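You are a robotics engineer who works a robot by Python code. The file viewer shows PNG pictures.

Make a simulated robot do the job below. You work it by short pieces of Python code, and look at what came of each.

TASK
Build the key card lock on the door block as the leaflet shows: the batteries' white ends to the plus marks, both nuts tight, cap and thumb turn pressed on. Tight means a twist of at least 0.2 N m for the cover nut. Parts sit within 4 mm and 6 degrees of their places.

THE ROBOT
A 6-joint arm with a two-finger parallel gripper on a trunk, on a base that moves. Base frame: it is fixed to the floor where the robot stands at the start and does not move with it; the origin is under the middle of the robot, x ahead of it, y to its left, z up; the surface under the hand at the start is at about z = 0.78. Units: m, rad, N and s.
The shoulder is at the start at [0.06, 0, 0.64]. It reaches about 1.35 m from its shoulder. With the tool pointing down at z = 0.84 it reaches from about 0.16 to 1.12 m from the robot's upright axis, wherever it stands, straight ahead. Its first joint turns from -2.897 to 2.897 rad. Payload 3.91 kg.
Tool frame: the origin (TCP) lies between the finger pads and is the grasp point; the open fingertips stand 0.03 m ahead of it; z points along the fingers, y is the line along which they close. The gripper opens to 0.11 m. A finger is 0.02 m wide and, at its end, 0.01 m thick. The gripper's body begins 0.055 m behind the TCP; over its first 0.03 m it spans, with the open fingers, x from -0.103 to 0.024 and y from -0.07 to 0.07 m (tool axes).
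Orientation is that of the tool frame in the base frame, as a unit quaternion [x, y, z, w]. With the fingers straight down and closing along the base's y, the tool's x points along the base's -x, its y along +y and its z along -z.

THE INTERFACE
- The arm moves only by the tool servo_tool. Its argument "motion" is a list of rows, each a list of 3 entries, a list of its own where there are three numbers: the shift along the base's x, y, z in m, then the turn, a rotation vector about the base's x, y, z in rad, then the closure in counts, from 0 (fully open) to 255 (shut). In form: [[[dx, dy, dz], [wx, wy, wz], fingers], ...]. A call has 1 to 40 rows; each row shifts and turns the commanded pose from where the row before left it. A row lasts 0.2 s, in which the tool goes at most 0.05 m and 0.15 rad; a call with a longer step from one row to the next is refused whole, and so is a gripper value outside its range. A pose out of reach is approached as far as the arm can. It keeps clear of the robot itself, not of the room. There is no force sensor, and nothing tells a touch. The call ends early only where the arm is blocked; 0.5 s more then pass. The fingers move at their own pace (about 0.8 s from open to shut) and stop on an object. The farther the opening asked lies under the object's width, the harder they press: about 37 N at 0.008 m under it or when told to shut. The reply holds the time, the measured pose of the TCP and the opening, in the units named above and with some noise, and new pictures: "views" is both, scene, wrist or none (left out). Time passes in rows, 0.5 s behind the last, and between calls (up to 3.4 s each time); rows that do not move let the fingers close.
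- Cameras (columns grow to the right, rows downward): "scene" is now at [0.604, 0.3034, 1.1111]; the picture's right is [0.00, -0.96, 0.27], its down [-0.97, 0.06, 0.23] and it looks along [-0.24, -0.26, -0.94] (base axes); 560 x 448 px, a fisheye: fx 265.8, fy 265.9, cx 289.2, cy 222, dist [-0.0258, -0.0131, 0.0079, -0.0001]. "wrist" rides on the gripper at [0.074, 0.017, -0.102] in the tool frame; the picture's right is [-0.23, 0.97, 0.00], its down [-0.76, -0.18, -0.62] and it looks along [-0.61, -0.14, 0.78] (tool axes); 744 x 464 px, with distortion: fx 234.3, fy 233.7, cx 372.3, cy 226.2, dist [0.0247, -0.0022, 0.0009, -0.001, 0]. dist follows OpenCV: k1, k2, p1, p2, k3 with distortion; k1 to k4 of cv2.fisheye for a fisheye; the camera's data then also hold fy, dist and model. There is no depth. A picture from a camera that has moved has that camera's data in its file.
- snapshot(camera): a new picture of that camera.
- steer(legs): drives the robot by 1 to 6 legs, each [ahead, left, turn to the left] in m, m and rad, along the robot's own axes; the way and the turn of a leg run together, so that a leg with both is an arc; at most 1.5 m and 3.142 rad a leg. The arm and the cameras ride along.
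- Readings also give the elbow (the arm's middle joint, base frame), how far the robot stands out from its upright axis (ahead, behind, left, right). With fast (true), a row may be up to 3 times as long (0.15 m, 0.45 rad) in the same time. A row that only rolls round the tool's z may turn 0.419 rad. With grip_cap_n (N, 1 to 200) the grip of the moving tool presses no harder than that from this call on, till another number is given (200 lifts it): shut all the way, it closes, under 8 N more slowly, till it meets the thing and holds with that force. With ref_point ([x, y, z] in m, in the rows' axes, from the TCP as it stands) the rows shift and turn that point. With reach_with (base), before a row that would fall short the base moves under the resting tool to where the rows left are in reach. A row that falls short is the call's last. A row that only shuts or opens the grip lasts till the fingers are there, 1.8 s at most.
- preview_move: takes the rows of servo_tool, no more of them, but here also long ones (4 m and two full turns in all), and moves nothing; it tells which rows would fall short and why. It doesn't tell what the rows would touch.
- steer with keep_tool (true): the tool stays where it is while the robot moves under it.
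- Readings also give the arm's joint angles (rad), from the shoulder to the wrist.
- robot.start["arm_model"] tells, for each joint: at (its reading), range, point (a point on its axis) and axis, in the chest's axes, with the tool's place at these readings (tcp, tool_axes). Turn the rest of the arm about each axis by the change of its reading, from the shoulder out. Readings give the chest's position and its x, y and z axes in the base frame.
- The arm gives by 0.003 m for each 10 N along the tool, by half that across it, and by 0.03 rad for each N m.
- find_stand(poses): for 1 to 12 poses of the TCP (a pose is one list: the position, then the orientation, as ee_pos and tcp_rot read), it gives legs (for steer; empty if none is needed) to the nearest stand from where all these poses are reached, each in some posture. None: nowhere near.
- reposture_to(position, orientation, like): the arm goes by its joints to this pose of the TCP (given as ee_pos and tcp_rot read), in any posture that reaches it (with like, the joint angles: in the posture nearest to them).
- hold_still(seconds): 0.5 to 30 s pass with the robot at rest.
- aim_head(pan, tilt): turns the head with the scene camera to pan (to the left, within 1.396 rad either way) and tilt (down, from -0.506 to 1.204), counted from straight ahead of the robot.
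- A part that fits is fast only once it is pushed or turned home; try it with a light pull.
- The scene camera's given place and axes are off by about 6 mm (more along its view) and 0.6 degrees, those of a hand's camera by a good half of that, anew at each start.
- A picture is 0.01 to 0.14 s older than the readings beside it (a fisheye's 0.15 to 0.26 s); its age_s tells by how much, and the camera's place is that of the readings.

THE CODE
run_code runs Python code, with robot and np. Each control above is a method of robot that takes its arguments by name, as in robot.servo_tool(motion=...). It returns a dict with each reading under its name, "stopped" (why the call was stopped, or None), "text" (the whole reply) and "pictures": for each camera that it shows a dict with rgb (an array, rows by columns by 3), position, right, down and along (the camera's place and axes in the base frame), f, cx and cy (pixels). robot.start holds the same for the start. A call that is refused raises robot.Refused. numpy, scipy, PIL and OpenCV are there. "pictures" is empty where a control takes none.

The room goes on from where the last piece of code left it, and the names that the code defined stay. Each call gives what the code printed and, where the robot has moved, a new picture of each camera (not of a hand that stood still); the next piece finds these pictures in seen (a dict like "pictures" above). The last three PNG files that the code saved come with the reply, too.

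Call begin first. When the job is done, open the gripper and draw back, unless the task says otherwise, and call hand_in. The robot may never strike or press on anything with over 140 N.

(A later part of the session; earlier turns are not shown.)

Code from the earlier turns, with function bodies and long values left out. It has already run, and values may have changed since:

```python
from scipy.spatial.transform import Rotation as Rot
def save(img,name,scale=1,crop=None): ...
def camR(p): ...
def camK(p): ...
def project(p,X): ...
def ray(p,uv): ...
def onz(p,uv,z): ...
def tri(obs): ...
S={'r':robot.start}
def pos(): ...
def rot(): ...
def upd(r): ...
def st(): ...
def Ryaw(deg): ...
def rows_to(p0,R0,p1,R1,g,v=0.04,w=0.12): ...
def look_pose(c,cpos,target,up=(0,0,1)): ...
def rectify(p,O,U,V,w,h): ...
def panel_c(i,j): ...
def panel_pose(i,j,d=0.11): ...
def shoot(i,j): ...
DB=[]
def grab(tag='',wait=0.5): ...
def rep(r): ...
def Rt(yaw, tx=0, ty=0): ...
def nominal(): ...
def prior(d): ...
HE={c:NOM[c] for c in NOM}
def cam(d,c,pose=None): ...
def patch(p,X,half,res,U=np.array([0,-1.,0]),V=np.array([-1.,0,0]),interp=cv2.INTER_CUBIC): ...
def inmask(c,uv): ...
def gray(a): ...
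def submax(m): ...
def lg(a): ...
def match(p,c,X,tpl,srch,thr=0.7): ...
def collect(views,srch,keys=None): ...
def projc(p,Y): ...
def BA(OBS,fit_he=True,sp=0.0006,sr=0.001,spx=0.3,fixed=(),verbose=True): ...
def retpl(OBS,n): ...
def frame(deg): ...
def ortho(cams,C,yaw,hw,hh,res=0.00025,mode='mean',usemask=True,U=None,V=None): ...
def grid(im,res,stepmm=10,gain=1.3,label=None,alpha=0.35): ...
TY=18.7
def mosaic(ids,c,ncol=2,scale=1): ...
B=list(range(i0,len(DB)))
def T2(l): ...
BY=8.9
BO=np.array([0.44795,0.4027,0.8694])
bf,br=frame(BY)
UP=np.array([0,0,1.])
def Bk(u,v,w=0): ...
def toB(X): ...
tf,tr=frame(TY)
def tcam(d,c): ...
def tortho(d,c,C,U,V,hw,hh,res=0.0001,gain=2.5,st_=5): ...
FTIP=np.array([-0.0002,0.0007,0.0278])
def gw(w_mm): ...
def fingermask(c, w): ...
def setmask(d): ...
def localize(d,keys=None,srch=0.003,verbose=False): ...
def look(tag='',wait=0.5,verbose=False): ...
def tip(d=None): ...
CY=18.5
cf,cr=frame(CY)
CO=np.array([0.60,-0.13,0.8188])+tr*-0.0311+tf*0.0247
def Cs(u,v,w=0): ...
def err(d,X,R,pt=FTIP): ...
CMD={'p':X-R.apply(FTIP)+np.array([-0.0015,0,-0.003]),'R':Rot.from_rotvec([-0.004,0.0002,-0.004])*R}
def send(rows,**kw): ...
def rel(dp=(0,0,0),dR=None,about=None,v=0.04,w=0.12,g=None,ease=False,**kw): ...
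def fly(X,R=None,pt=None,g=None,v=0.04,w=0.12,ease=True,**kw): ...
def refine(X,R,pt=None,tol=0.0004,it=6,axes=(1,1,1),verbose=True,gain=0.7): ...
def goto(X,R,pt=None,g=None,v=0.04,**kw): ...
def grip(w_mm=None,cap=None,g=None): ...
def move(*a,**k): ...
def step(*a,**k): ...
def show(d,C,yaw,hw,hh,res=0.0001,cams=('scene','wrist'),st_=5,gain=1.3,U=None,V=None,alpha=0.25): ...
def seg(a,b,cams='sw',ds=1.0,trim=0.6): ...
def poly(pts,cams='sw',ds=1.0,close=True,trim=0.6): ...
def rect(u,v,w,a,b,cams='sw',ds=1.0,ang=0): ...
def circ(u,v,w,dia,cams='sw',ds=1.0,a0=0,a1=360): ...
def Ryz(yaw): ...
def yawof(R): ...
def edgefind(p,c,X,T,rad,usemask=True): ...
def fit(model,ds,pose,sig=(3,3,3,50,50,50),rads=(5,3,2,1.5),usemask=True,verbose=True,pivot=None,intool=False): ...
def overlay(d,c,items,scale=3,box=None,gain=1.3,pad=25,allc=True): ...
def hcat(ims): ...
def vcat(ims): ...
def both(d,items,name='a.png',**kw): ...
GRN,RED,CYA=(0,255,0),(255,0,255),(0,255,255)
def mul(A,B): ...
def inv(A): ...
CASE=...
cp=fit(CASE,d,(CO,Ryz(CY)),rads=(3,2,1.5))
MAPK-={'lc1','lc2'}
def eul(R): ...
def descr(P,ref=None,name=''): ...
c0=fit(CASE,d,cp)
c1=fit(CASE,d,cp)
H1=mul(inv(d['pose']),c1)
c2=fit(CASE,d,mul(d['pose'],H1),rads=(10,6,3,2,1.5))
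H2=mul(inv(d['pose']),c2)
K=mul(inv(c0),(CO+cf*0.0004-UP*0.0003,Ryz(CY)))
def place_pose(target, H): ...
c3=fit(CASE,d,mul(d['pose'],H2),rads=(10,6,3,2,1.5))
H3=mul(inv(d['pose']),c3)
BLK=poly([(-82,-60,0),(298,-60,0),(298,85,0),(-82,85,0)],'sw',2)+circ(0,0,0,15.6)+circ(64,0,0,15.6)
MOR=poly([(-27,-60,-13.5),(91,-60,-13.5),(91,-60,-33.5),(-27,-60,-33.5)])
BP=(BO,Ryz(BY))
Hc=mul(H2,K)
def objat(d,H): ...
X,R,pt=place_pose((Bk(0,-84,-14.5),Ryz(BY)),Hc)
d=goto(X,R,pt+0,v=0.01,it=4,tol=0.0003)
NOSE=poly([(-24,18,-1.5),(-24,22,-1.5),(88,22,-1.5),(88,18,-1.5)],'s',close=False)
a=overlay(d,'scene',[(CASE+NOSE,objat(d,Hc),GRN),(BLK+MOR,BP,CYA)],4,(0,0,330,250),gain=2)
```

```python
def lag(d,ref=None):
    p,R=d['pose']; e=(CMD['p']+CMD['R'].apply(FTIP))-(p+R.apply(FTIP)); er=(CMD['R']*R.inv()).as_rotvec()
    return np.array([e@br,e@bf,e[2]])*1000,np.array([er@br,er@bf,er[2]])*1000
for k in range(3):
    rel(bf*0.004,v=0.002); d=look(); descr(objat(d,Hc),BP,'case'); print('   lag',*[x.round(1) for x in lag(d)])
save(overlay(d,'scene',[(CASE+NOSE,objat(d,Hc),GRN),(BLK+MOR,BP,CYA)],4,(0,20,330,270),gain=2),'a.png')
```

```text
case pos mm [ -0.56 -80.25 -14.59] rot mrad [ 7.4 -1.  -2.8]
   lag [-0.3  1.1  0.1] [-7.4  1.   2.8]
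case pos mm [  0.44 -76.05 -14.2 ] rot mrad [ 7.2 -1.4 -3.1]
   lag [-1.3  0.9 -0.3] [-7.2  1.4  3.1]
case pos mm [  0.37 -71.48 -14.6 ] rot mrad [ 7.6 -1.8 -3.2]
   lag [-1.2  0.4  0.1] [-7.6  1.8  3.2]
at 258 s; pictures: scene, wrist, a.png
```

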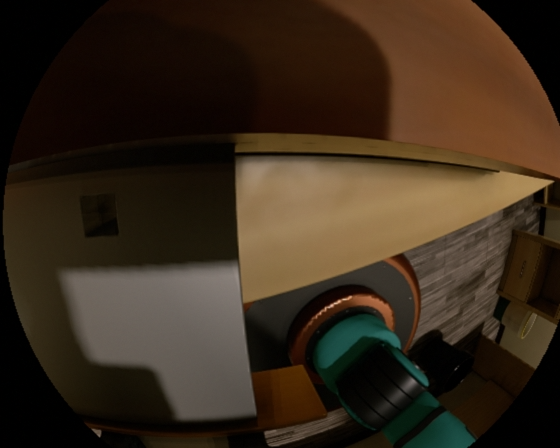

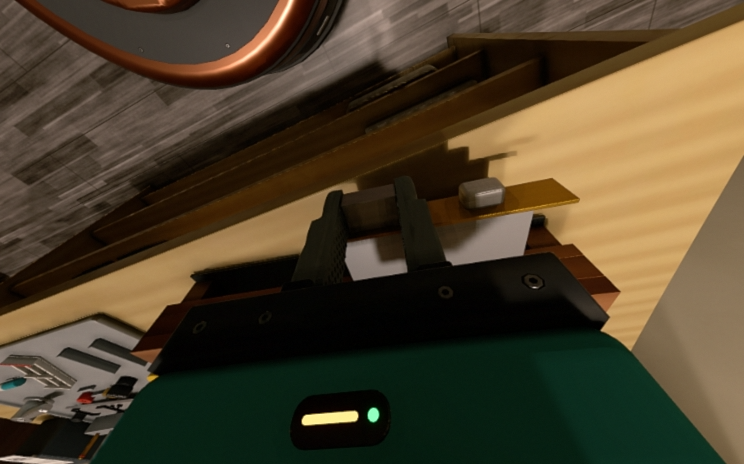

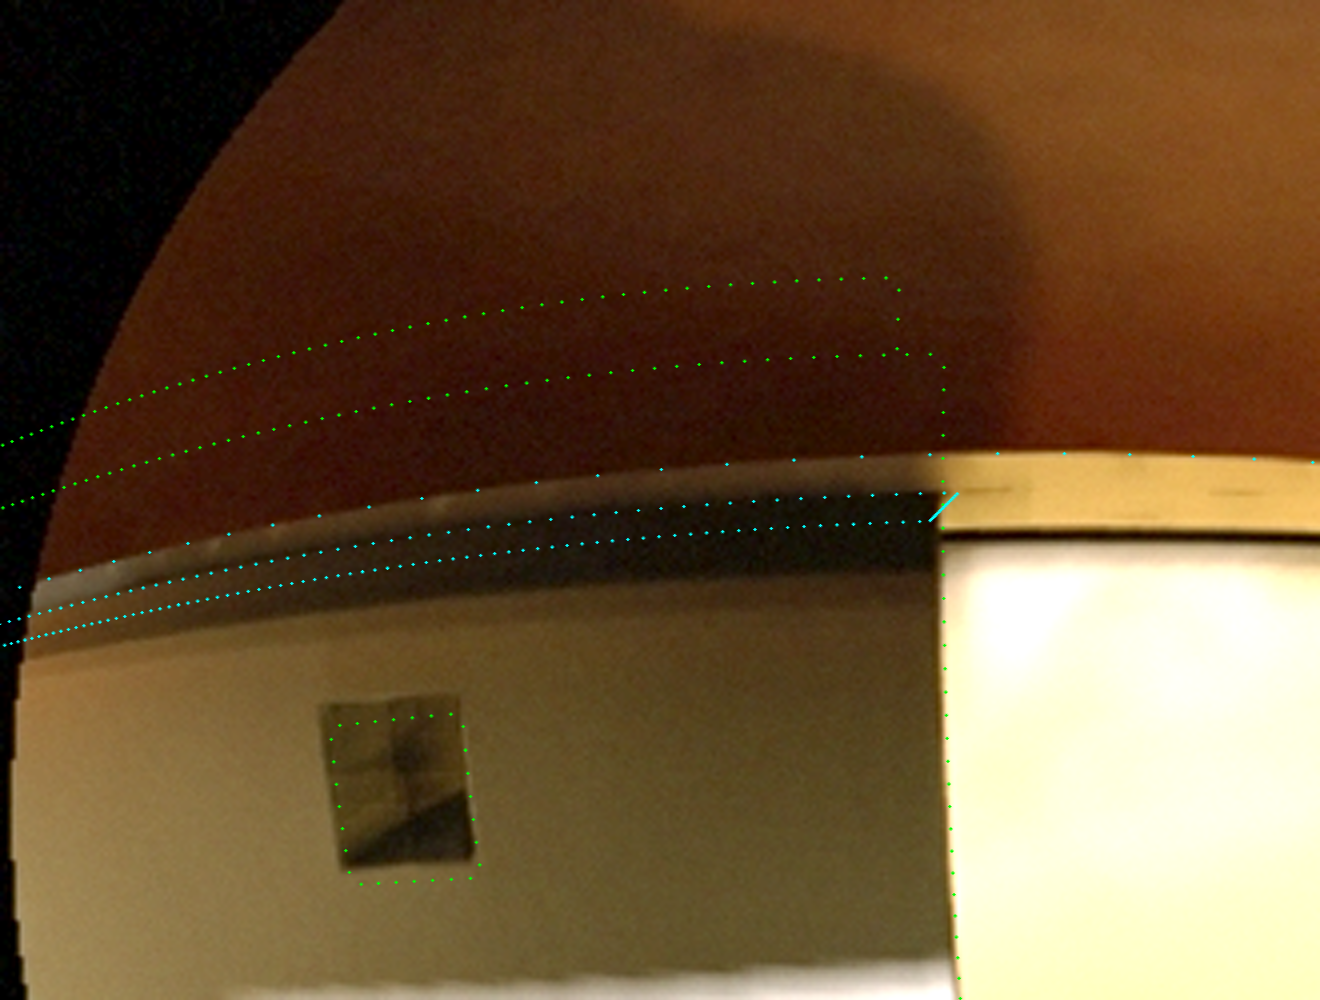

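```python
for s in [10,15,15,15,10,4,2,2]:
    rel(bf*s/1000,v=0.004); d=look(); descr(objat(d,Hc),BP,'case'); l=lag(d); print('   lag',*[x.round(1) for x in l])
    if l[0][1]>2.5: break
save(overlay(d,'scene',[(CASE+NOSE,objat(d,Hc),GRN),(BLK+MOR,BP,CYA)],2,(0,0,560,448),gain=2),'a.png')
save(overlay(d,'wrist',[(CASE,mul(d['pose'],Hc),GRN),(BLK+MOR,BP,CYA)],3,(200,120,680,320)),'b.png')
```

```text
case pos mm [ -0.67 -63.13 -14.24] rot mrad [ 7.7 -2.  -3.4]
   lag [-0.1  2.  -0.3] [-7.7  2.   3.4]
case pos mm [ -0.58 -47.11 -13.81] rot mrad [ 7.2 -2.  -3.4]
   lag [-0.2  1.  -0.8] [-7.2  2.   3.4]
case pos mm [ -0.04 -32.08 -14.5 ] rot mrad [ 7.1 -1.9 -3.1]
   lag [-0.8  1.  -0.1] [-7.1  1.9  3.1]
case pos mm [ -0.07 -17.31 -14.29] rot mrad [ 7.4 -1.5 -3.2]
   lag [-0.7  1.2 -0.2] [-7.4  1.5  3.2]
case pos mm [ -0.78  -7.   -14.6 ] rot mrad [ 8.2 -1.  -3.2]
   lag [-0.   0.9  0.2] [-8.2  1.   3.2]
case pos mm [ -1.37  -3.39 -13.91] rot mrad [ 7.9 -1.2 -4. ]
   lag [ 0.6  1.3 -0.6] [-7.9  1.2  4. ]
case pos mm [ -1.31  -1.63 -14.67] rot mrad [ 5.2 -2.4 -6.2]
   lag [ 0.7  1.8 -0.1] [-5.2  2.4  6.2]
case pos mm [ -1.29  -1.04 -14.54] rot mrad [-1.1 -1.2 -7. ]
   lag [ 0.8  3.4 -0.6] [1.1 1.2 7. ]
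at 269 s; pictures: scene, wrist, a.png, b.png
```

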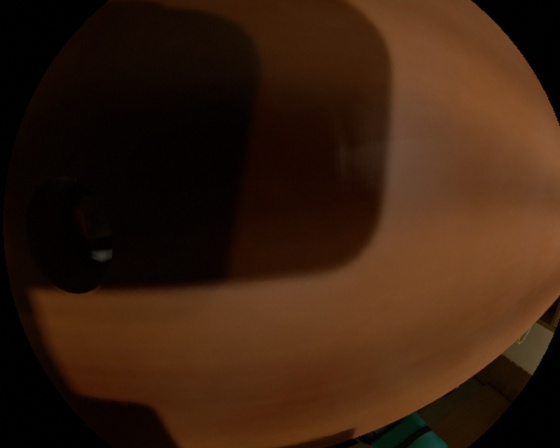

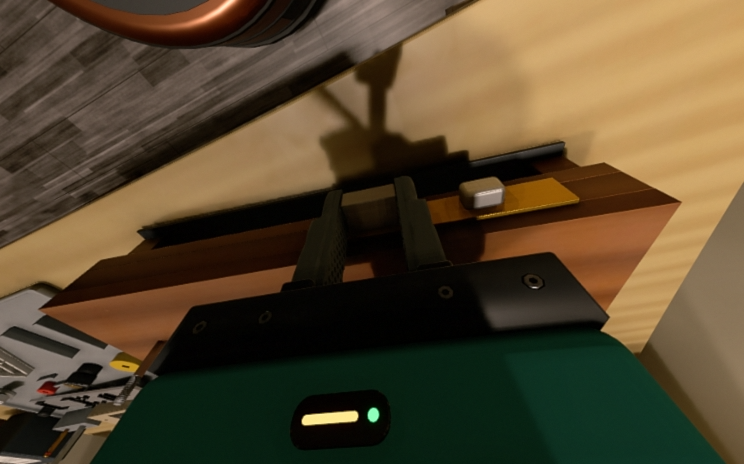

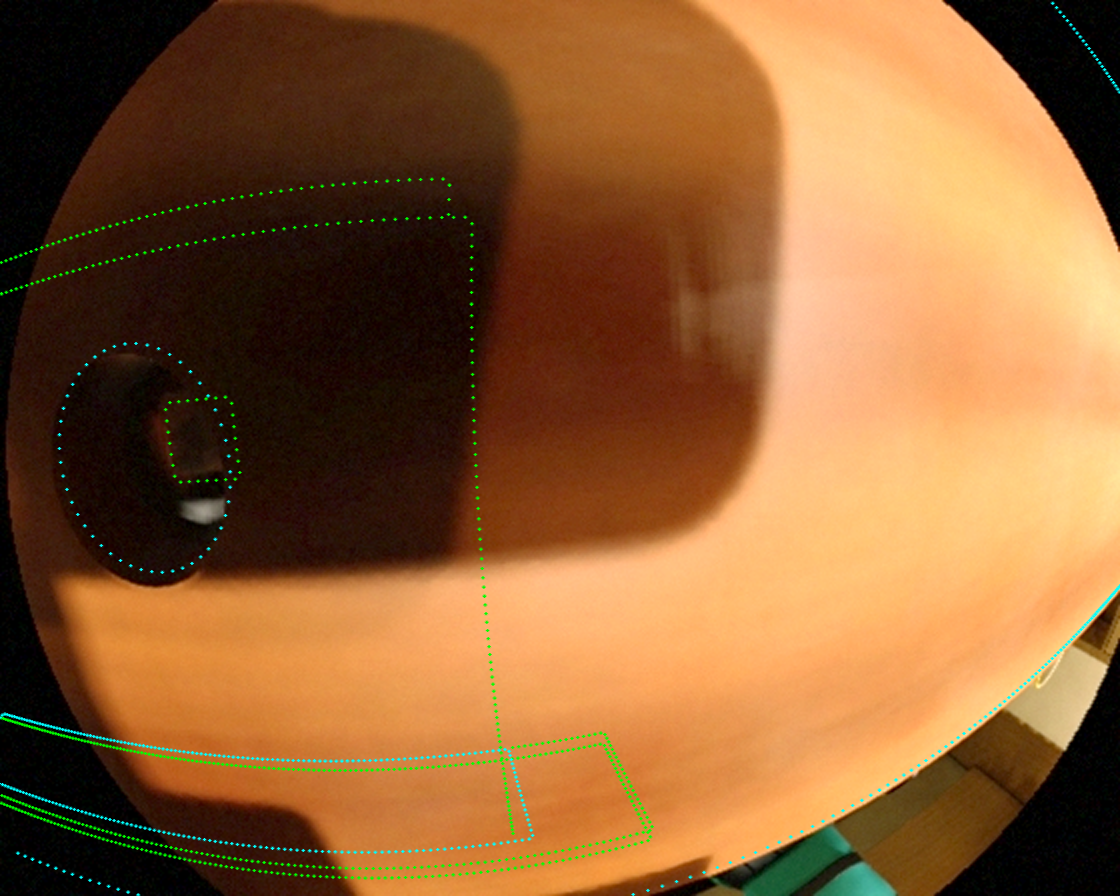

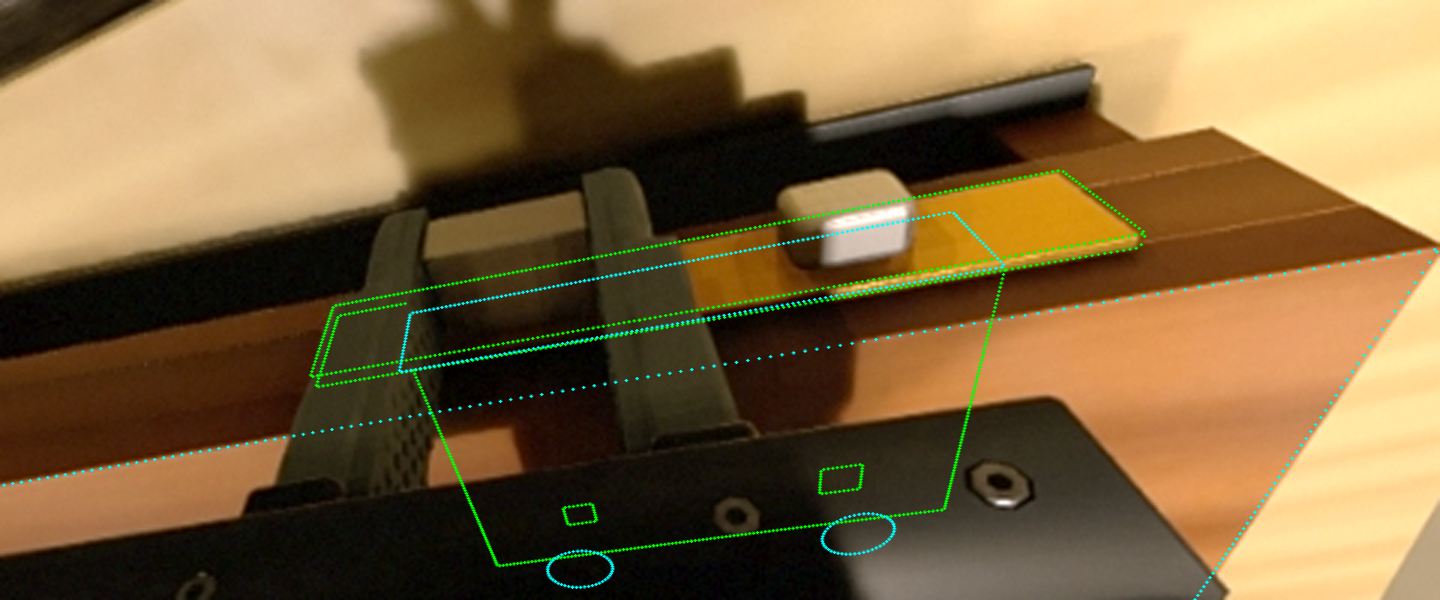

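```python
for s in [-2,-2,-2]:
    rel(bf*s/1000,v=0.002); d=look(); descr(objat(d,Hc),BP,'case'); l=lag(d); print('   lag',*[x.round(1) for x in l])
save(overlay(d,'wrist',[(CASE,mul(d['pose'],Hc),GRN),(BLK+MOR,BP,CYA)],3,(200,120,680,320)),'b.png')
```

```text
case pos mm [ -1.6   -1.15 -14.14] rot mrad [ 2.8 -1.  -6.3]
   lag [ 1.   1.3 -0.7] [-2.8  1.   6.3]
case pos mm [  0.4   -1.36 -13.89] rot mrad [ 7.7 -0.8 -3.8]
   lag [-1.2 -0.7 -0.6] [-7.7  0.8  3.8]
case pos mm [ -0.13  -4.05 -14.43] rot mrad [ 2.3 -0.7 -3.5]
   lag [-0.6  0.1 -0.4] [-2.3  0.7  3.5]
at 272 s; pictures: scene, wrist, b.png
```

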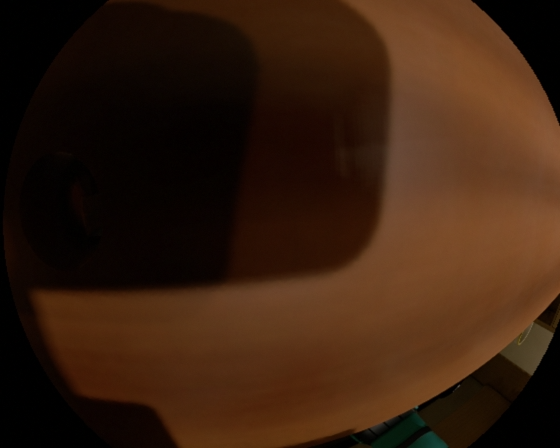

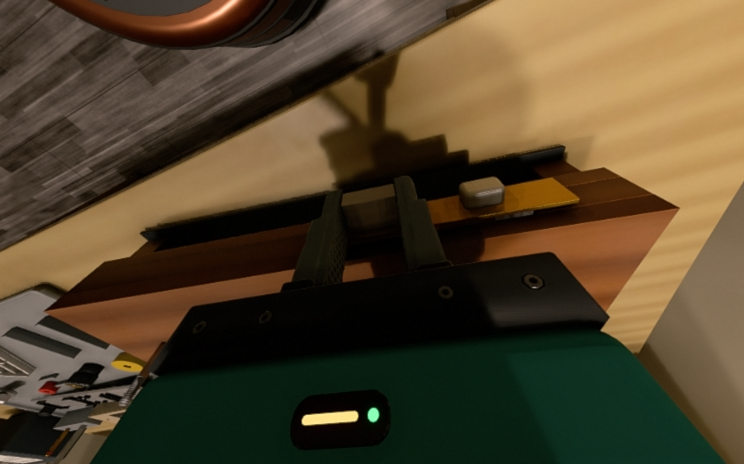

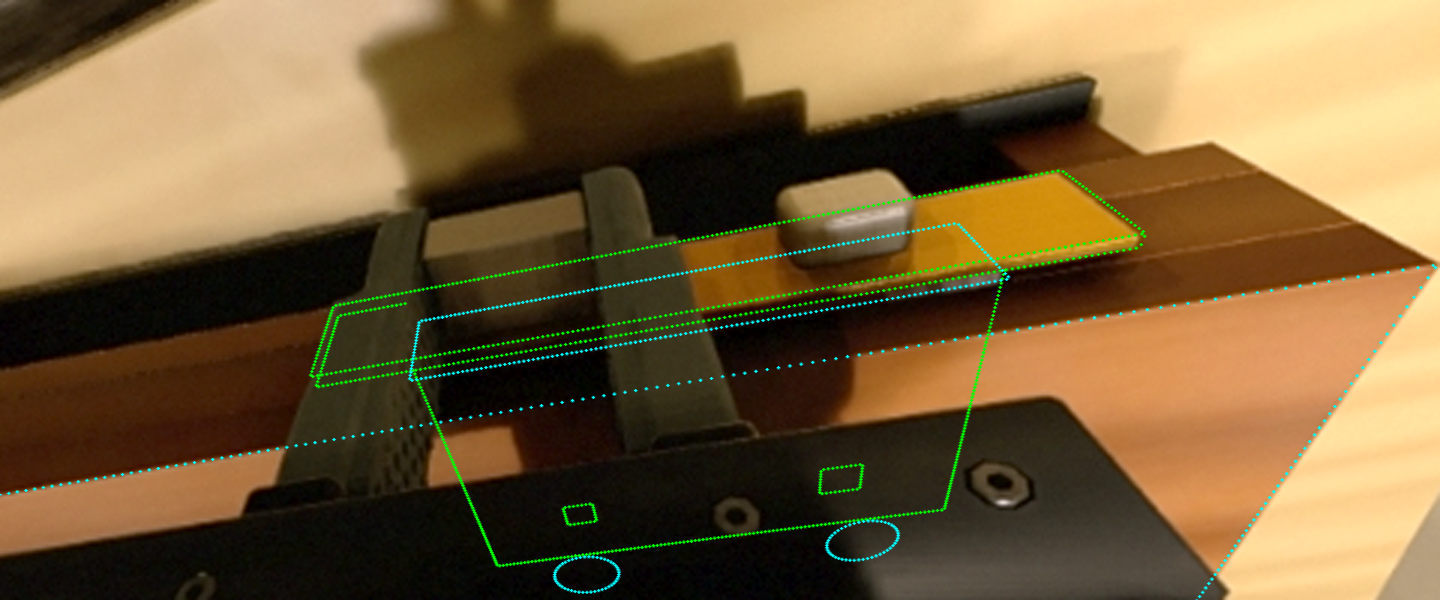

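```python
rel(br*0.0006)
rel(bf*0.0055,v=0.002); d=look(); descr(objat(d,Hc),BP,'case'); print('   lag',*[x.round(1) for x in lag(d)])
rel(-bf*0.0012); d=look(); descr(objat(d,Hc),BP,'case'); print('   lag',*[x.round(1) for x in lag(d)])
print(grip(46))
rel(-bf*0.004,v=0.002)
rel([0,0,0.14],v=0.02,ease=True)
def campose(X,c='scene'): return HE[c][0]
HV=[]
for u in (64,0):
    d=goto(Bk(u,0,135),Ryaw(BY),pt=HE['scene'][0],it=0); HV.append(d)
ims=[]
for d,u in zip(HV,(64,0)):
    ims+=show(d,Bk(u,0,-14.5),BY,0.012,0.012,0.00004,cams=('scene',),st_=2,gain=2.5)
save(hcat(ims),'a.png')
```

```text
case pos mm [ -0.    -0.77 -14.97] rot mrad [-1.6 -1.2 -6.8]
   lag [ 0.1  2.6 -0.2] [1.6 1.2 6.8]
case pos mm [ -0.07  -0.73 -14.97] rot mrad [-1.6 -1.1 -6.9]
   lag [ 0.1  1.4 -0.2] [1.6 1.1 6.9]
0.0469
it 0 err mm [-0.33  0.38 -0.47] mrad [-3.3 -5.  -0. ] cmd-meas [ 0.1 -0.2  0.9] nloc 0 w 0.0469
it 0 err mm [-0.77 -0.56 -0.26] mrad [-3.9 -5.  -0.1] cmd-meas [0.6 0.7 0.7] nloc 2 w 0.0469
at 284 s; pictures: scene, wrist, a.png
```

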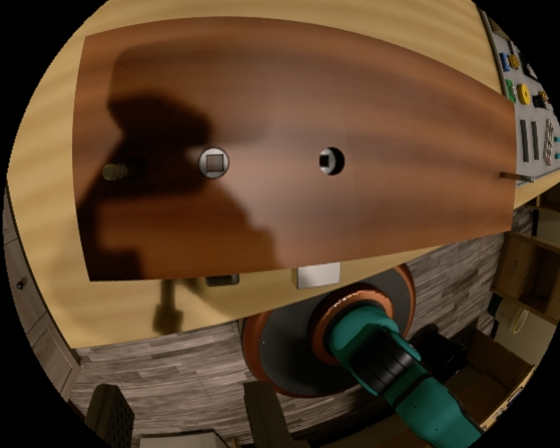

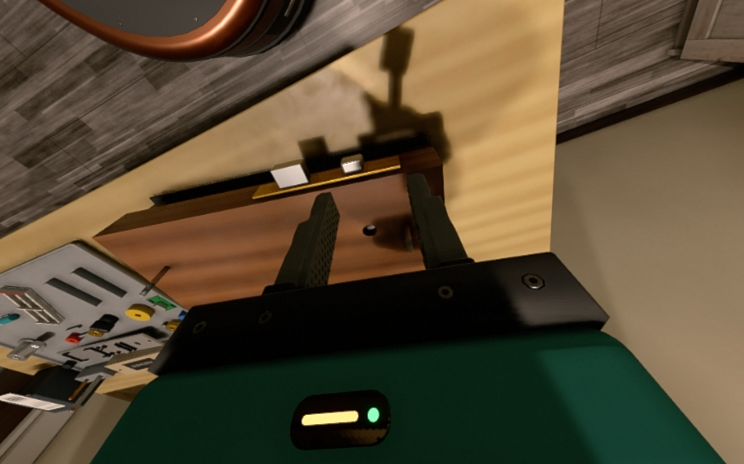

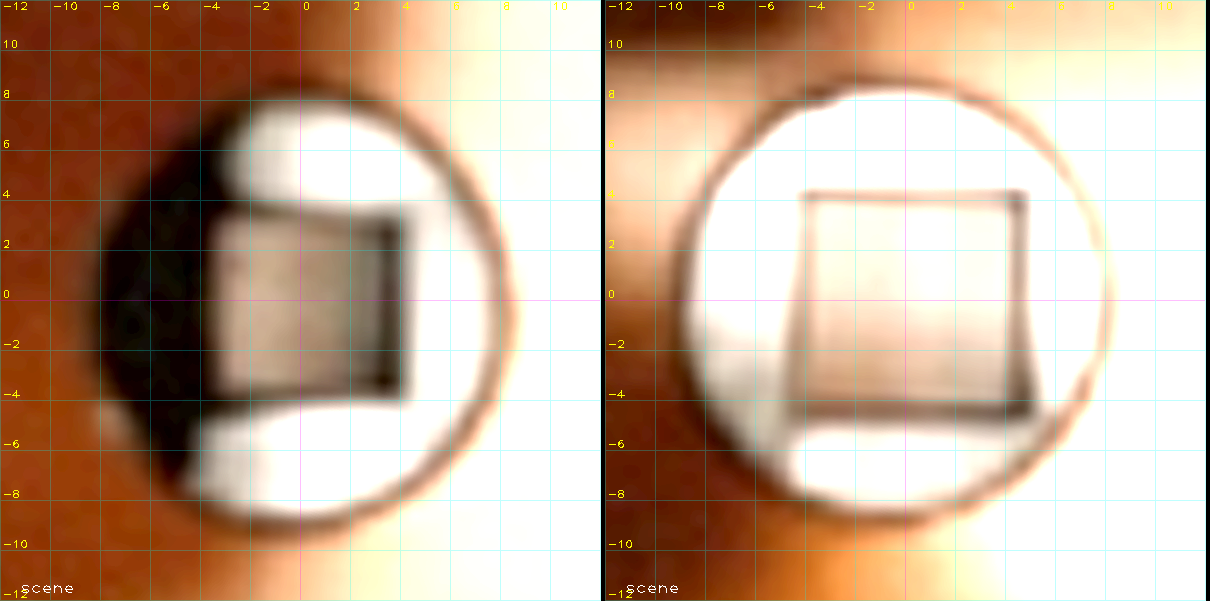

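```python
views=[DB[i] for i in B]+HV
E={'front':seg((-80,-60,0),(296,-60,0),ds=2),'back':seg((-80,85,0),(296,85,0),ds=2),'left':seg((-82,-58,0),(-82,83,0),ds=2),'right':seg((298,-58,0),(298,83,0),ds=2),'h1':circ(0,0,0,15.8),'h2':circ(64,0,0,15.8)}
for k,m in E.items():
    c=np.vstack([a['P'] for a in m]).mean(0)*1000
    print(k,end=' '); fit(m,views,BP,sig=(2,2,2,3,3,3),rads=(2,1.5),pivot=c)
fly(Bk(100,-40,150),Ryaw(BY))
fly([0.72,-0.25,1.0],Ryaw(TY))
d1=goto([0.82,-0.35,0.96],Ryaw(TY),it=0)
save(d1['scene']['rgb'],'a.png',2.5)
```

```text
front fit n 3356 med 0.22 inl 0.93 dx [ 0.01 -0.14 -0.45 -0.   -1.6  -0.06] sd [2.   0.01 0.02 3.   0.23 0.1 ]
back fit n 2075 med 0.14 inl 0.91 dx [ 0.09 -0.36 -0.17  0.   -0.4   0.32] sd [1.99 0.03 0.06 3.   0.51 0.28]
left fit n 783 med 0.15 inl 0.99 dx [-0.12  0.04 -0.1   0.69  0.   -0.19] sd [0.06 2.   0.09 1.59 3.   1.08]
right fit n 1000 med 0.14 inl 0.96 dx [-0.78  0.04  0.14 -1.2  -0.   -2.01] sd [0.05 2.   0.05 1.06 3.   1.14]
h1 fit n 828 med 0.24 inl 0.91 dx [-0.3  -0.31 -0.09 -3.91 -2.79 -0.  ] sd [0.03 0.03 0.06 2.82 2.84 3.  ]
h2 fit n 921 med 0.24 inl 0.93 dx [-0.4  -0.16 -0.12 -3.64  0.05 -0.  ] sd [0.03 0.03 0.05 2.77 2.82 3.  ]
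it 0 err mm [-1.32 -0.24 -1.68] mrad [-0.7 -7.9 -4.1] cmd-meas [1.5 0.2 1.7] nloc 25 w 0.0469
at 295 s; pictures: scene, wrist, a.png
```

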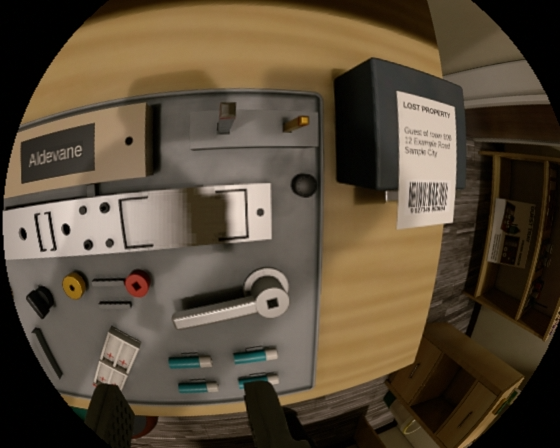

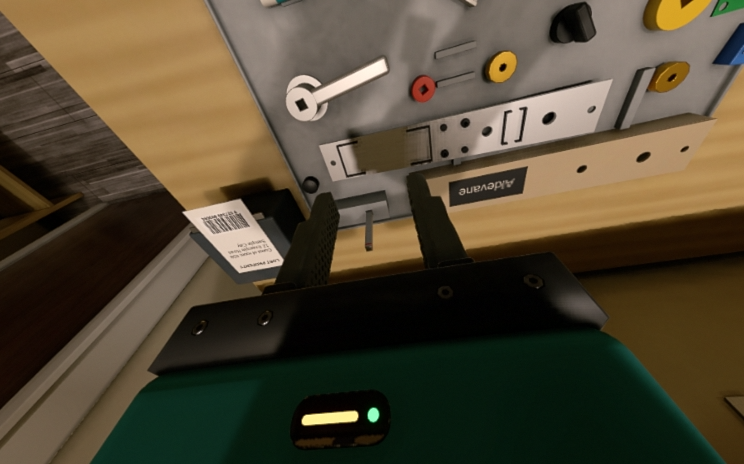

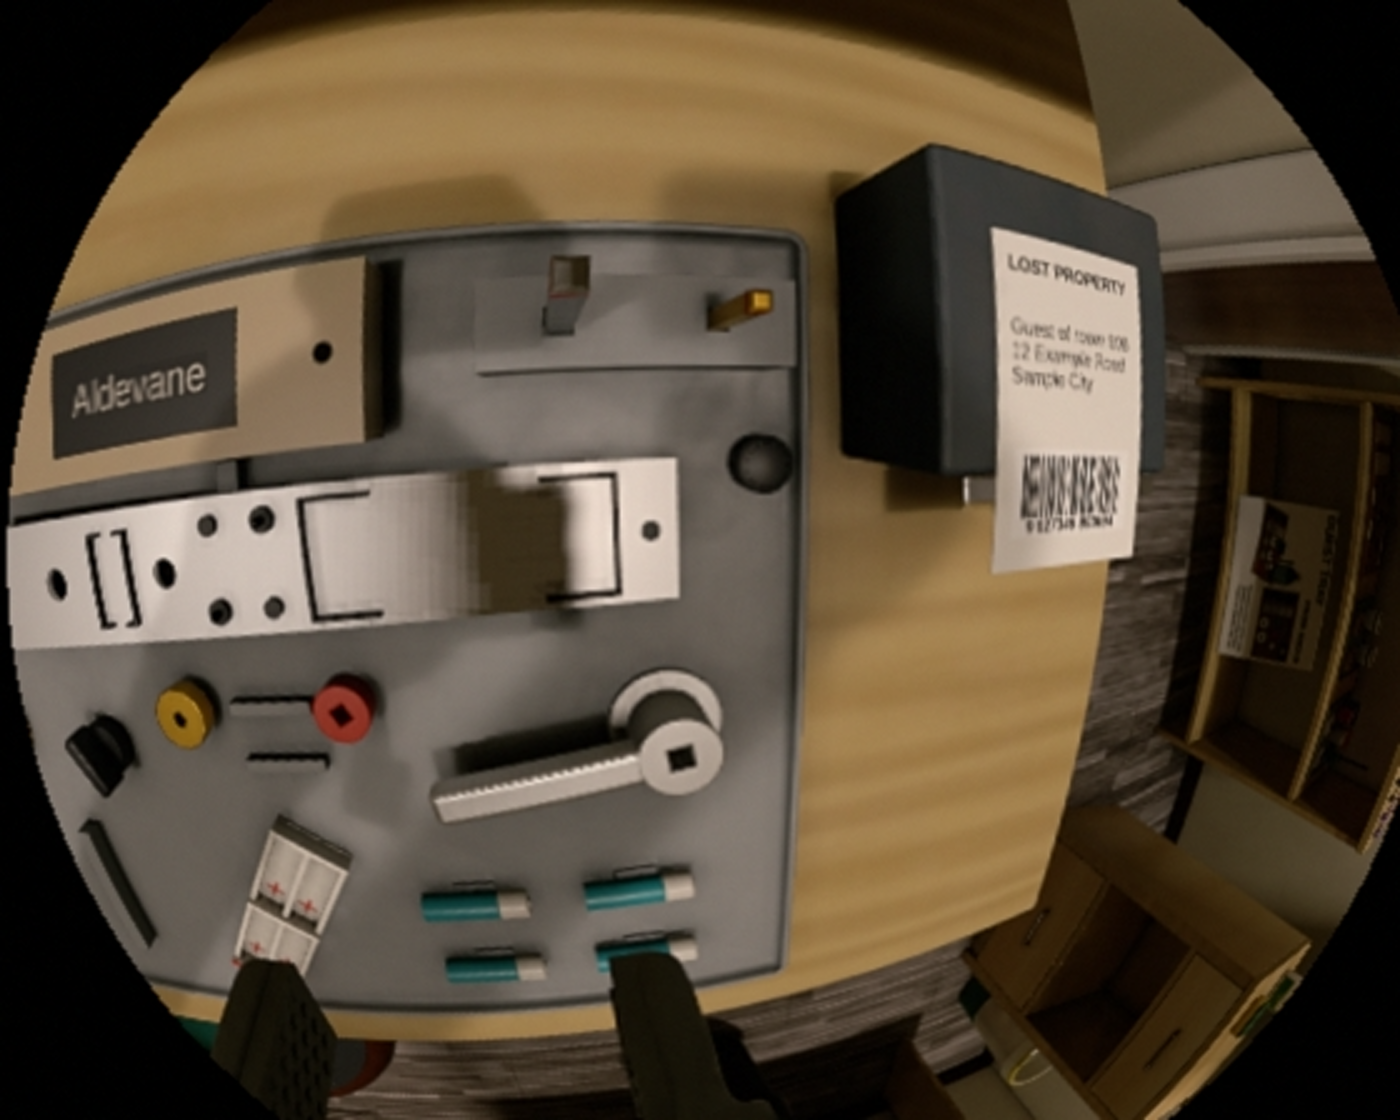

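```python
BO=Bk(-0.35,-0.25,-0.2); BP=(BO,Ryz(BY))
BLK=poly([(-81.8,-59.9,0),(297.6,-59.9,0),(297.6,84.9,0),(-81.8,84.9,0)],'sw',2)
d2=goto([0.80,-0.42,0.96],Rt(TY,0,-20),it=0)
d3=goto([0.80,-0.30,0.95],Rt(TY-15,0,-20),it=0)
save(hcat([d2['scene']['rgb'],d3['scene']['rgb']]),'a.png',1.6)
save(hcat([d2['wrist']['rgb'][:300,100:600],d3['wrist']['rgb'][:300,100:600]]),'b.png',1.8)
fly([0.55,-0.1,1.02],Ryaw(0))
def so(): r=S['r']; print(r['stands out'],r['ee_pos'],r['robot x, y, heading'],r['joint angles'])
fly([0.50,0.0,1.05],Ryaw(-90)); so()
for a in (15,30,45):
    fly([0.45,0.0,1.05],Rot.from_euler('y',a,degrees=True)*Ryaw(-90)); so(); print('wrist x',(pos()+rot().apply([0,0,-0.205]))[0])
fly([0.50,0.0,1.05],Ryaw(0)); so()
```

```text
it 0 err mm [-0.42  0.29 -1.1 ] mrad [-2.6 -2.6 -2.8] cmd-meas [ 0.5 -0.4  1.1] nloc 21 w 0.0469
it 0 err mm [-0.07 -0.81 -0.35] mrad [ 0.1 -3.4  2.6] cmd-meas [0.2 0.8 0.4] nloc 22 w 0.0469
[0.556, 0.305, 0.305, 0.305] [0.4991, 0.0006, 1.0774] [-0.0021, 0.004, 0.002] [-0.003, -0.26, 0.0, 1.806, -0.009, 1.6, 1.571]
[0.558, 0.305, 0.305, 0.305] [0.4566, -0.0013, 1.0769] [-0.0021, 0.004, 0.002] [0.0, -0.246, 0.0, 1.808, -0.005, 1.841, 1.569]
wrist x 0.5097370776866768
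[0.611, 0.305, 0.305, 0.305] [0.4617, -0.0018, 1.0707] [-0.0021, 0.004, 0.002] [0.0, -0.168, 0.0, 1.782, -0.005, 2.009, 1.569]
wrist x 0.5568620127937741
t: 314.4
ee_pos: [0.4634, -0.0006, 1.0687]
tcp_rot: [0.684, 0.687, -0.175, -0.171]
grip_width: 0.0469
joint angles: [0.0, -0.162, 0.0, 1.784, -0.005, 2.012, 1.569]
elbow: [0.0086, 0.0022, 1.2313]
out of reach, approached as far as the arm can: row 3 (row 3: joint 5 at its end (1 is at the shoulder); short by 0.001 m and 0.052 rad)
joints allow a turn about the tool's z of: [0.698, -3.84]
robot x, y, heading: [-0.0021, 0.004, 0.002]
stands out: [0.614, 0.305, 0.305, 0.305]
chest position: [0.0611, -0.0004, 0.6393]
chest axes: [[1.0, 0.0, -0.0022], [0.0, 1.0, 0.0], [0.0022, 0.0, 1.0]]
head pan, tilt: [-0.274, 0.239]
[0.614, 0.305, 0.305, 0.305] [0.4634, -0.0006, 1.0687] [-0.0021, 0.004, 0.002] [0.0, -0.162, 0.0, 1.784, -0.005, 2.012, 1.569]
wrist x 0.5606726272418177
[0.62, 0.305, 0.305, 0.305] [0.5009, 0.001, 1.0778] [-0.0021, 0.004, 0.002] [0.0, -0.258, 0.0, 1.806, 0.0, 1.593, 0.007]
at 320 s; pictures: scene, wrist, a.png, b.png
```

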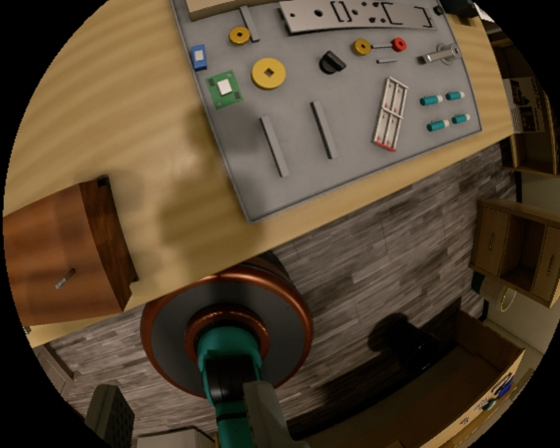

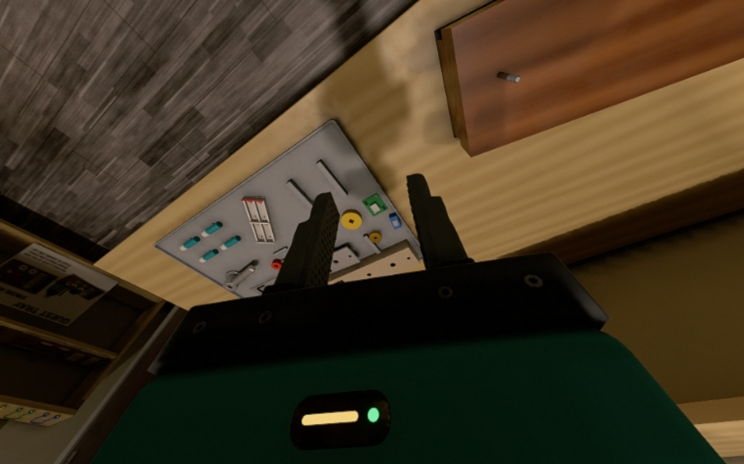

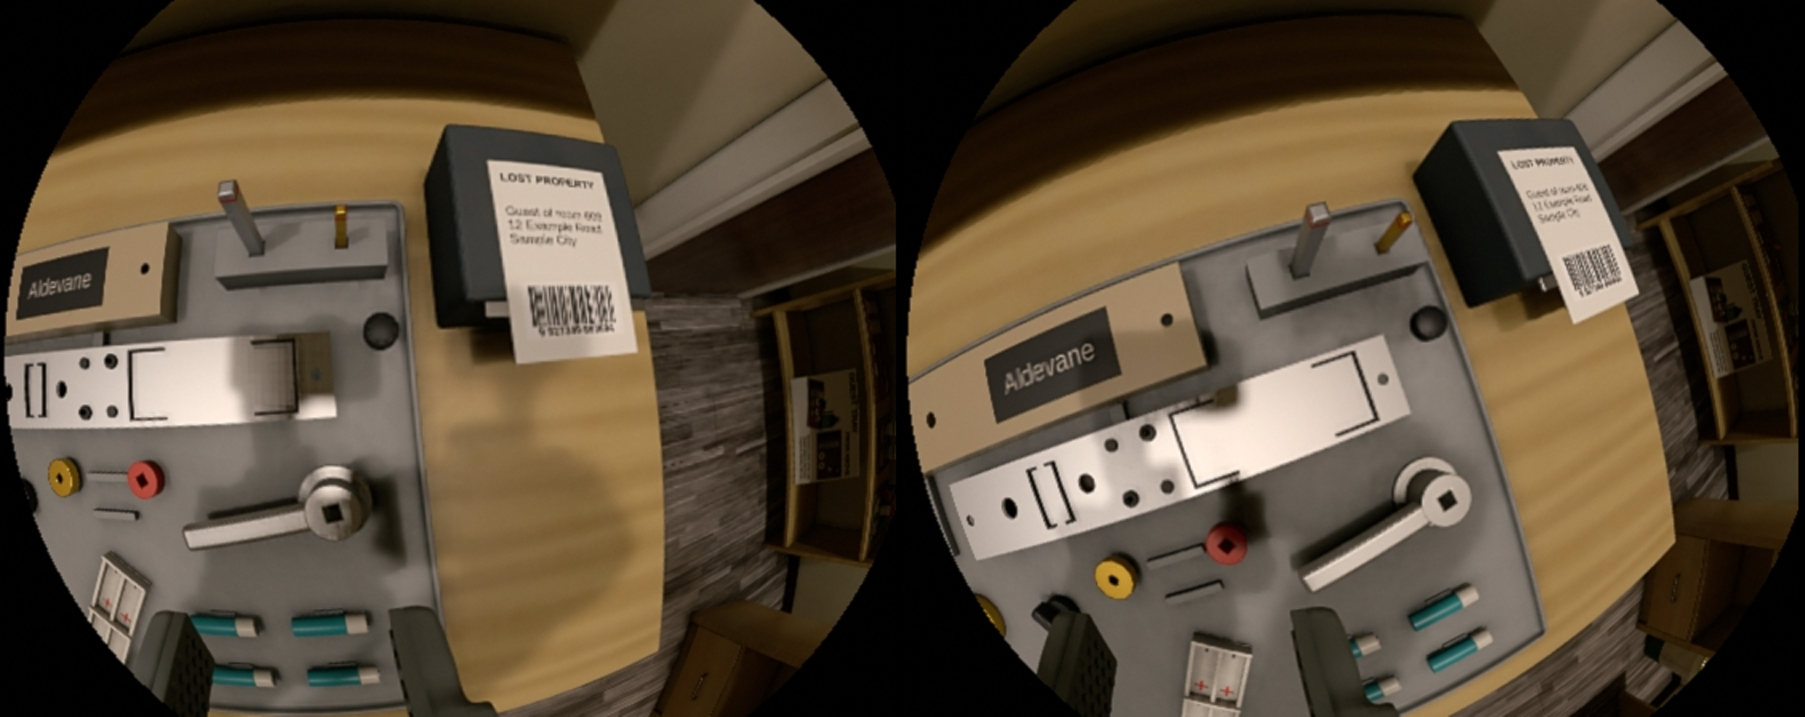

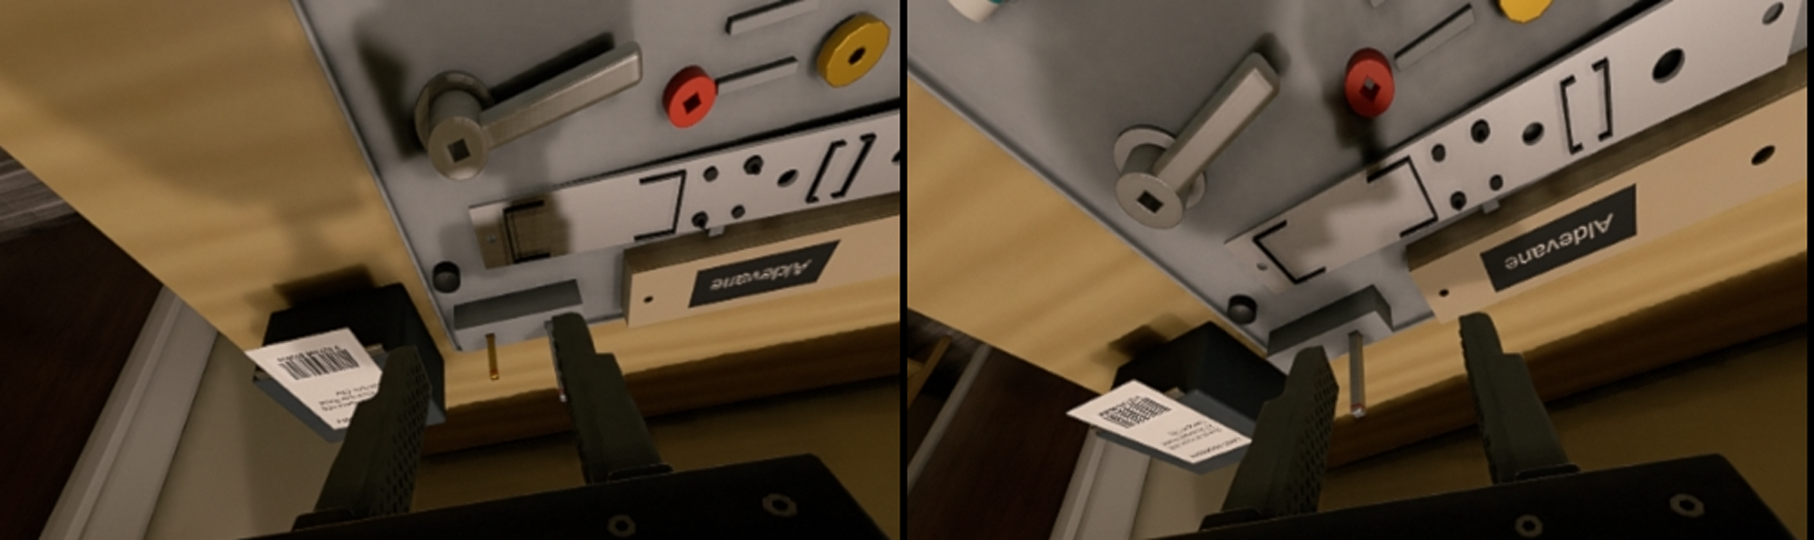

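```python
def px(x,y,s,x0=0,y0=0): return ((x+.5)/s-.5+x0,(y+.5)/s-.5+y0)
def toT(X): X=np.array(X); return np.array([X@tr,X@tf,X[2]])
sc=lambda d:cam(d,'scene'); wr=lambda d:cam(d,'wrist')
o=564*1.6
st_top=tri([(sc(d1),px(568,272,2.5)),(sc(d2),px(228,187,1.6)),(sc(d3),px(1316-o,212,1.6))]);print(st_top)
br_top=tri([(sc(d1),px(760,299,2.5)),(sc(d2),px(340,209,1.6)),(sc(d3),px(1405-o,217,1.6))]);print(br_top)
stand=tri([(sc(d1),px(793,367,2.5)),(sc(d2),px(386,262,1.6)),(sc(d3),px(1430-o,262,1.6))]);print(stand)
box=tri([(sc(d1),px(934,144,2.5)),(sc(d2),px(447,126,1.6)),(sc(d3),px(1451-o,122,1.6))]);print(box)
lab=tri([(sc(d1),px(993,571,2.5)),(sc(d2),px(518,363,1.6)),(sc(d3),px(1574-o,322,1.6))]);print(lab)
for a in(st_top,br_top,stand,box,lab): print(toT(a[0]))
ims=[]
for T in (st_top[0],br_top[0]):
    row=[]
    for d in (d1,d2,d3): row+=show(d,T,TY,0.01,0.01,0.00007,cams=('scene',),st_=2,gain=1.6)
    for d in (d1,d2,d3): row+=show(d,np.r_[T[:2],stand[0][2]],TY,0.01,0.01,0.00007,cams=('scene',),st_=2,gain=1.6)
    ims.append(hcat(row))
save(vcat(ims),'a.png')
```

```text
(array([ 0.9338, -0.3422,  0.8873]), [array([ 0.4, -1.2]), array([-0.7,  1.2]), array([ 0.5, -0.4])])
(array([ 0.9492, -0.3907,  0.8592]), [array([ 0.1, -0.4]), array([-0.3,  0.5]), array([ 0.2, -0.2])])
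(array([ 0.9422, -0.4199,  0.8197]), [array([0.6, 0. ]), array([-0.5,  1.4]), array([-0.3, -1.3])])
(array([ 1.0248, -0.4293,  0.8537]), [array([-1.2, -0.1]), array([ 0.3, -0.2]), array([ 0.7, -0. ])])
(array([ 0.8991, -0.4949,  0.8569]), [array([ 0.3, -0.2]), array([-0.2, -0.1]), array([-0. ,  0.3])])
[0.6235 0.7748 0.8873]
[0.6744 0.7738 0.8592]
[0.6998 0.7578 0.8197]
[0.7352 0.8331 0.8537]
[0.7571 0.6929 0.8569]
at 320 s; pictures: a.png
```

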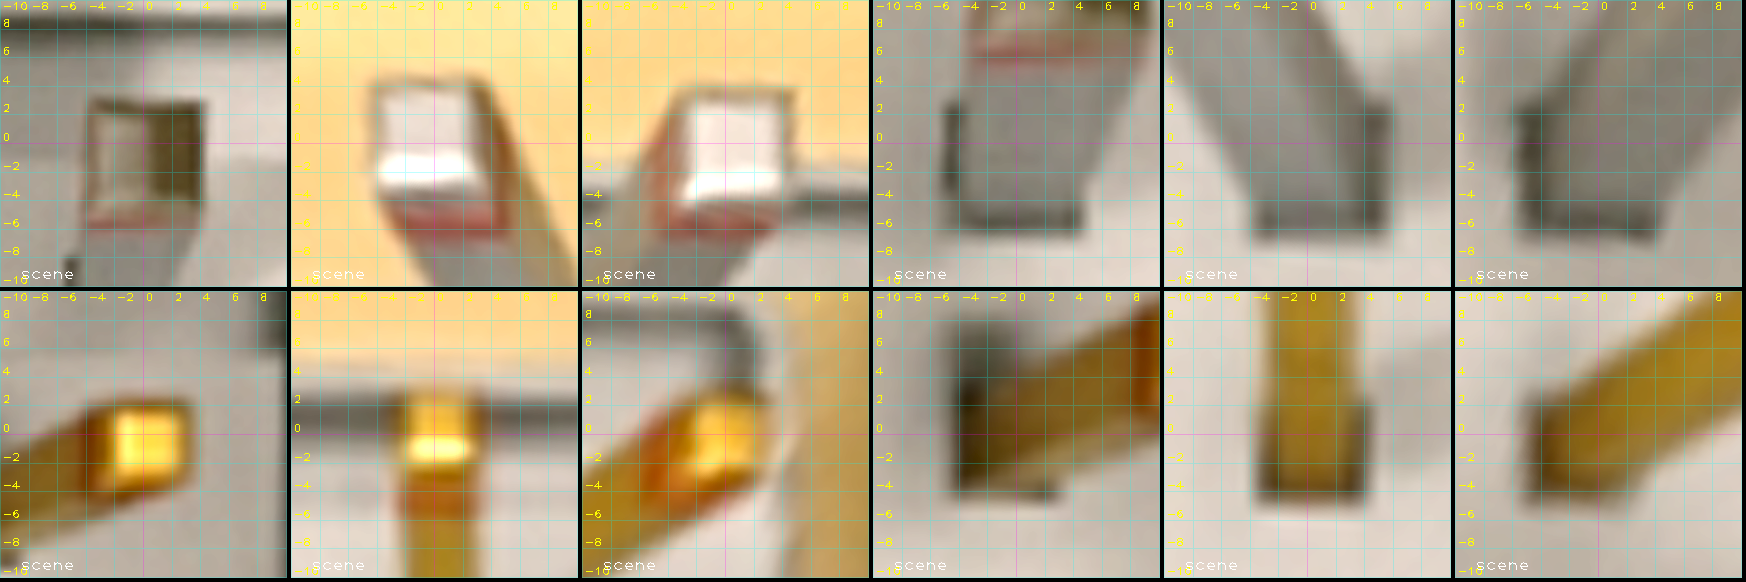

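```python
def Tb(r,f,z): return tr*r+tf*f+UP*z
def cpos_obj(d,c,pose): return pose[1].inv().apply(cam(d,c)['position']-pose[0])*1000
def boxm(lo,hi,pose,d,sil=True,ds=1.0,axes=(0,1,2),cams=('scene','wrist')):
    lo=np.array(lo,float);hi=np.array(hi,float);out=[]
    for c in cams:
        e=cpos_obj(d,c,pose)
        for a in axes:
            i,j=[k for k in range(3) if k!=a]
            for si in(0,1):
                for sj in(0,1):
                    fi=(e[i]>hi[i]) if si else (e[i]<lo[i]); fj=(e[j]>hi[j]) if sj else (e[j]<lo[j])
                    if (fi!=fj) or (not sil and fi and fj):
                        A=lo.copy();A[i]=hi[i] if si else lo[i];A[j]=hi[j] if sj else lo[j];Bq=A.copy();Bq[a]=hi[a]
                        out+=seg(A,Bq,c[0],ds)
    return out
def cylm(u,v,w0,w1,dia,pose,d,top=True,bottom=True,sides=True,ds=1.0,cams=('scene','wrist')):
    out=[]
    for c in cams:
        e=cpos_obj(d,c,pose)-np.array([u,v,0]); L=np.hypot(e[0],e[1]); a=np.degrees(np.arctan2(e[1],e[0]))
        if top: out+=circ(u,v,w1,dia,c[0],ds)
        if L>dia/2*1.05:
            h=np.degrees(np.arccos(dia/2/L))
            if bottom: out+=circ(u,v,w0,dia,c[0],ds,a-h,a+h)
            if sides and w1-w0>2:
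                for s in(-1,1):
                    x,y=u+dia/2*np.cos(np.radians(a+s*h)),v+dia/2*np.sin(np.radians(a+s*h)); out+=seg((x,y,w0),(x,y,w1),c[0],ds)
    return out
for k in ('cFL','cFR','cBL','cBR','h1','h2'): MAPK.discard(k)
_loc0=localize
STATIC=[]   # extra edge models in the block frame
def localize(d,keys=None,srch=0.003,verbose=False):
    p0,R0,_=prior(d); b=toB(p0)
    if not(-200<b[0]<380 and -220<b[1]<200 and b[2]<260): return _loc0(d,keys,srch,verbose)
    d['pose']=(p0,R0)
    F=fit(BLK+STATIC,d,BP,sig=(0.4,0.4,0.4,0.7,0.7,0.7),rads=(2.5,1.5),pivot=b,verbose=verbose)
    d['pose']=mul(BP,mul(inv(F),(p0,R0))); d['nloc']=-1
    return d['pose']
GP=np.array([-0.0002,0.0007,0.020])
SB=(Tb(0.6742,0.7733,0.860),Ryz(TY)); SS=(Tb(0.6232,0.7738,0.8885),Ryz(TY))
R20=Rt(TY,0,-20)
fly([0.72,-0.3,1.0],R20,g=gw(22))
fly(SB[0]-tf*0.06+UP*0.07,R20,GP)
d=goto(SB[0]+UP*0.025,R20,GP,v=0.02,it=2)
m=boxm((-3,-3,-40),(3,3,0),SB,d); P=fit(m,d,SB,sig=(2,2,2,20,20,20),rads=(3,2,1.5)); descr(P,SB)
both(d,[(m,P,GRN)],allc=False)
```

```text
it 2 err mm [ 0.54  0.48 -0.56] mrad [1.3 4.  1.7] cmd-meas [-2.3 -2.5  0.3] nloc 2 w 0.0218
fit n 180 med 0.2 inl 0.94 dx [  0.35   0.85  -1.32  13.13  -3.38 -22.32] sd [ 0.06  0.12  0.16 10.19  3.6  12.19]
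 pos mm [ 0.35  0.85 -1.32] rot mrad [ 13.1  -3.4 -22.3]
at 331 s; pictures: scene, wrist, a.png
```

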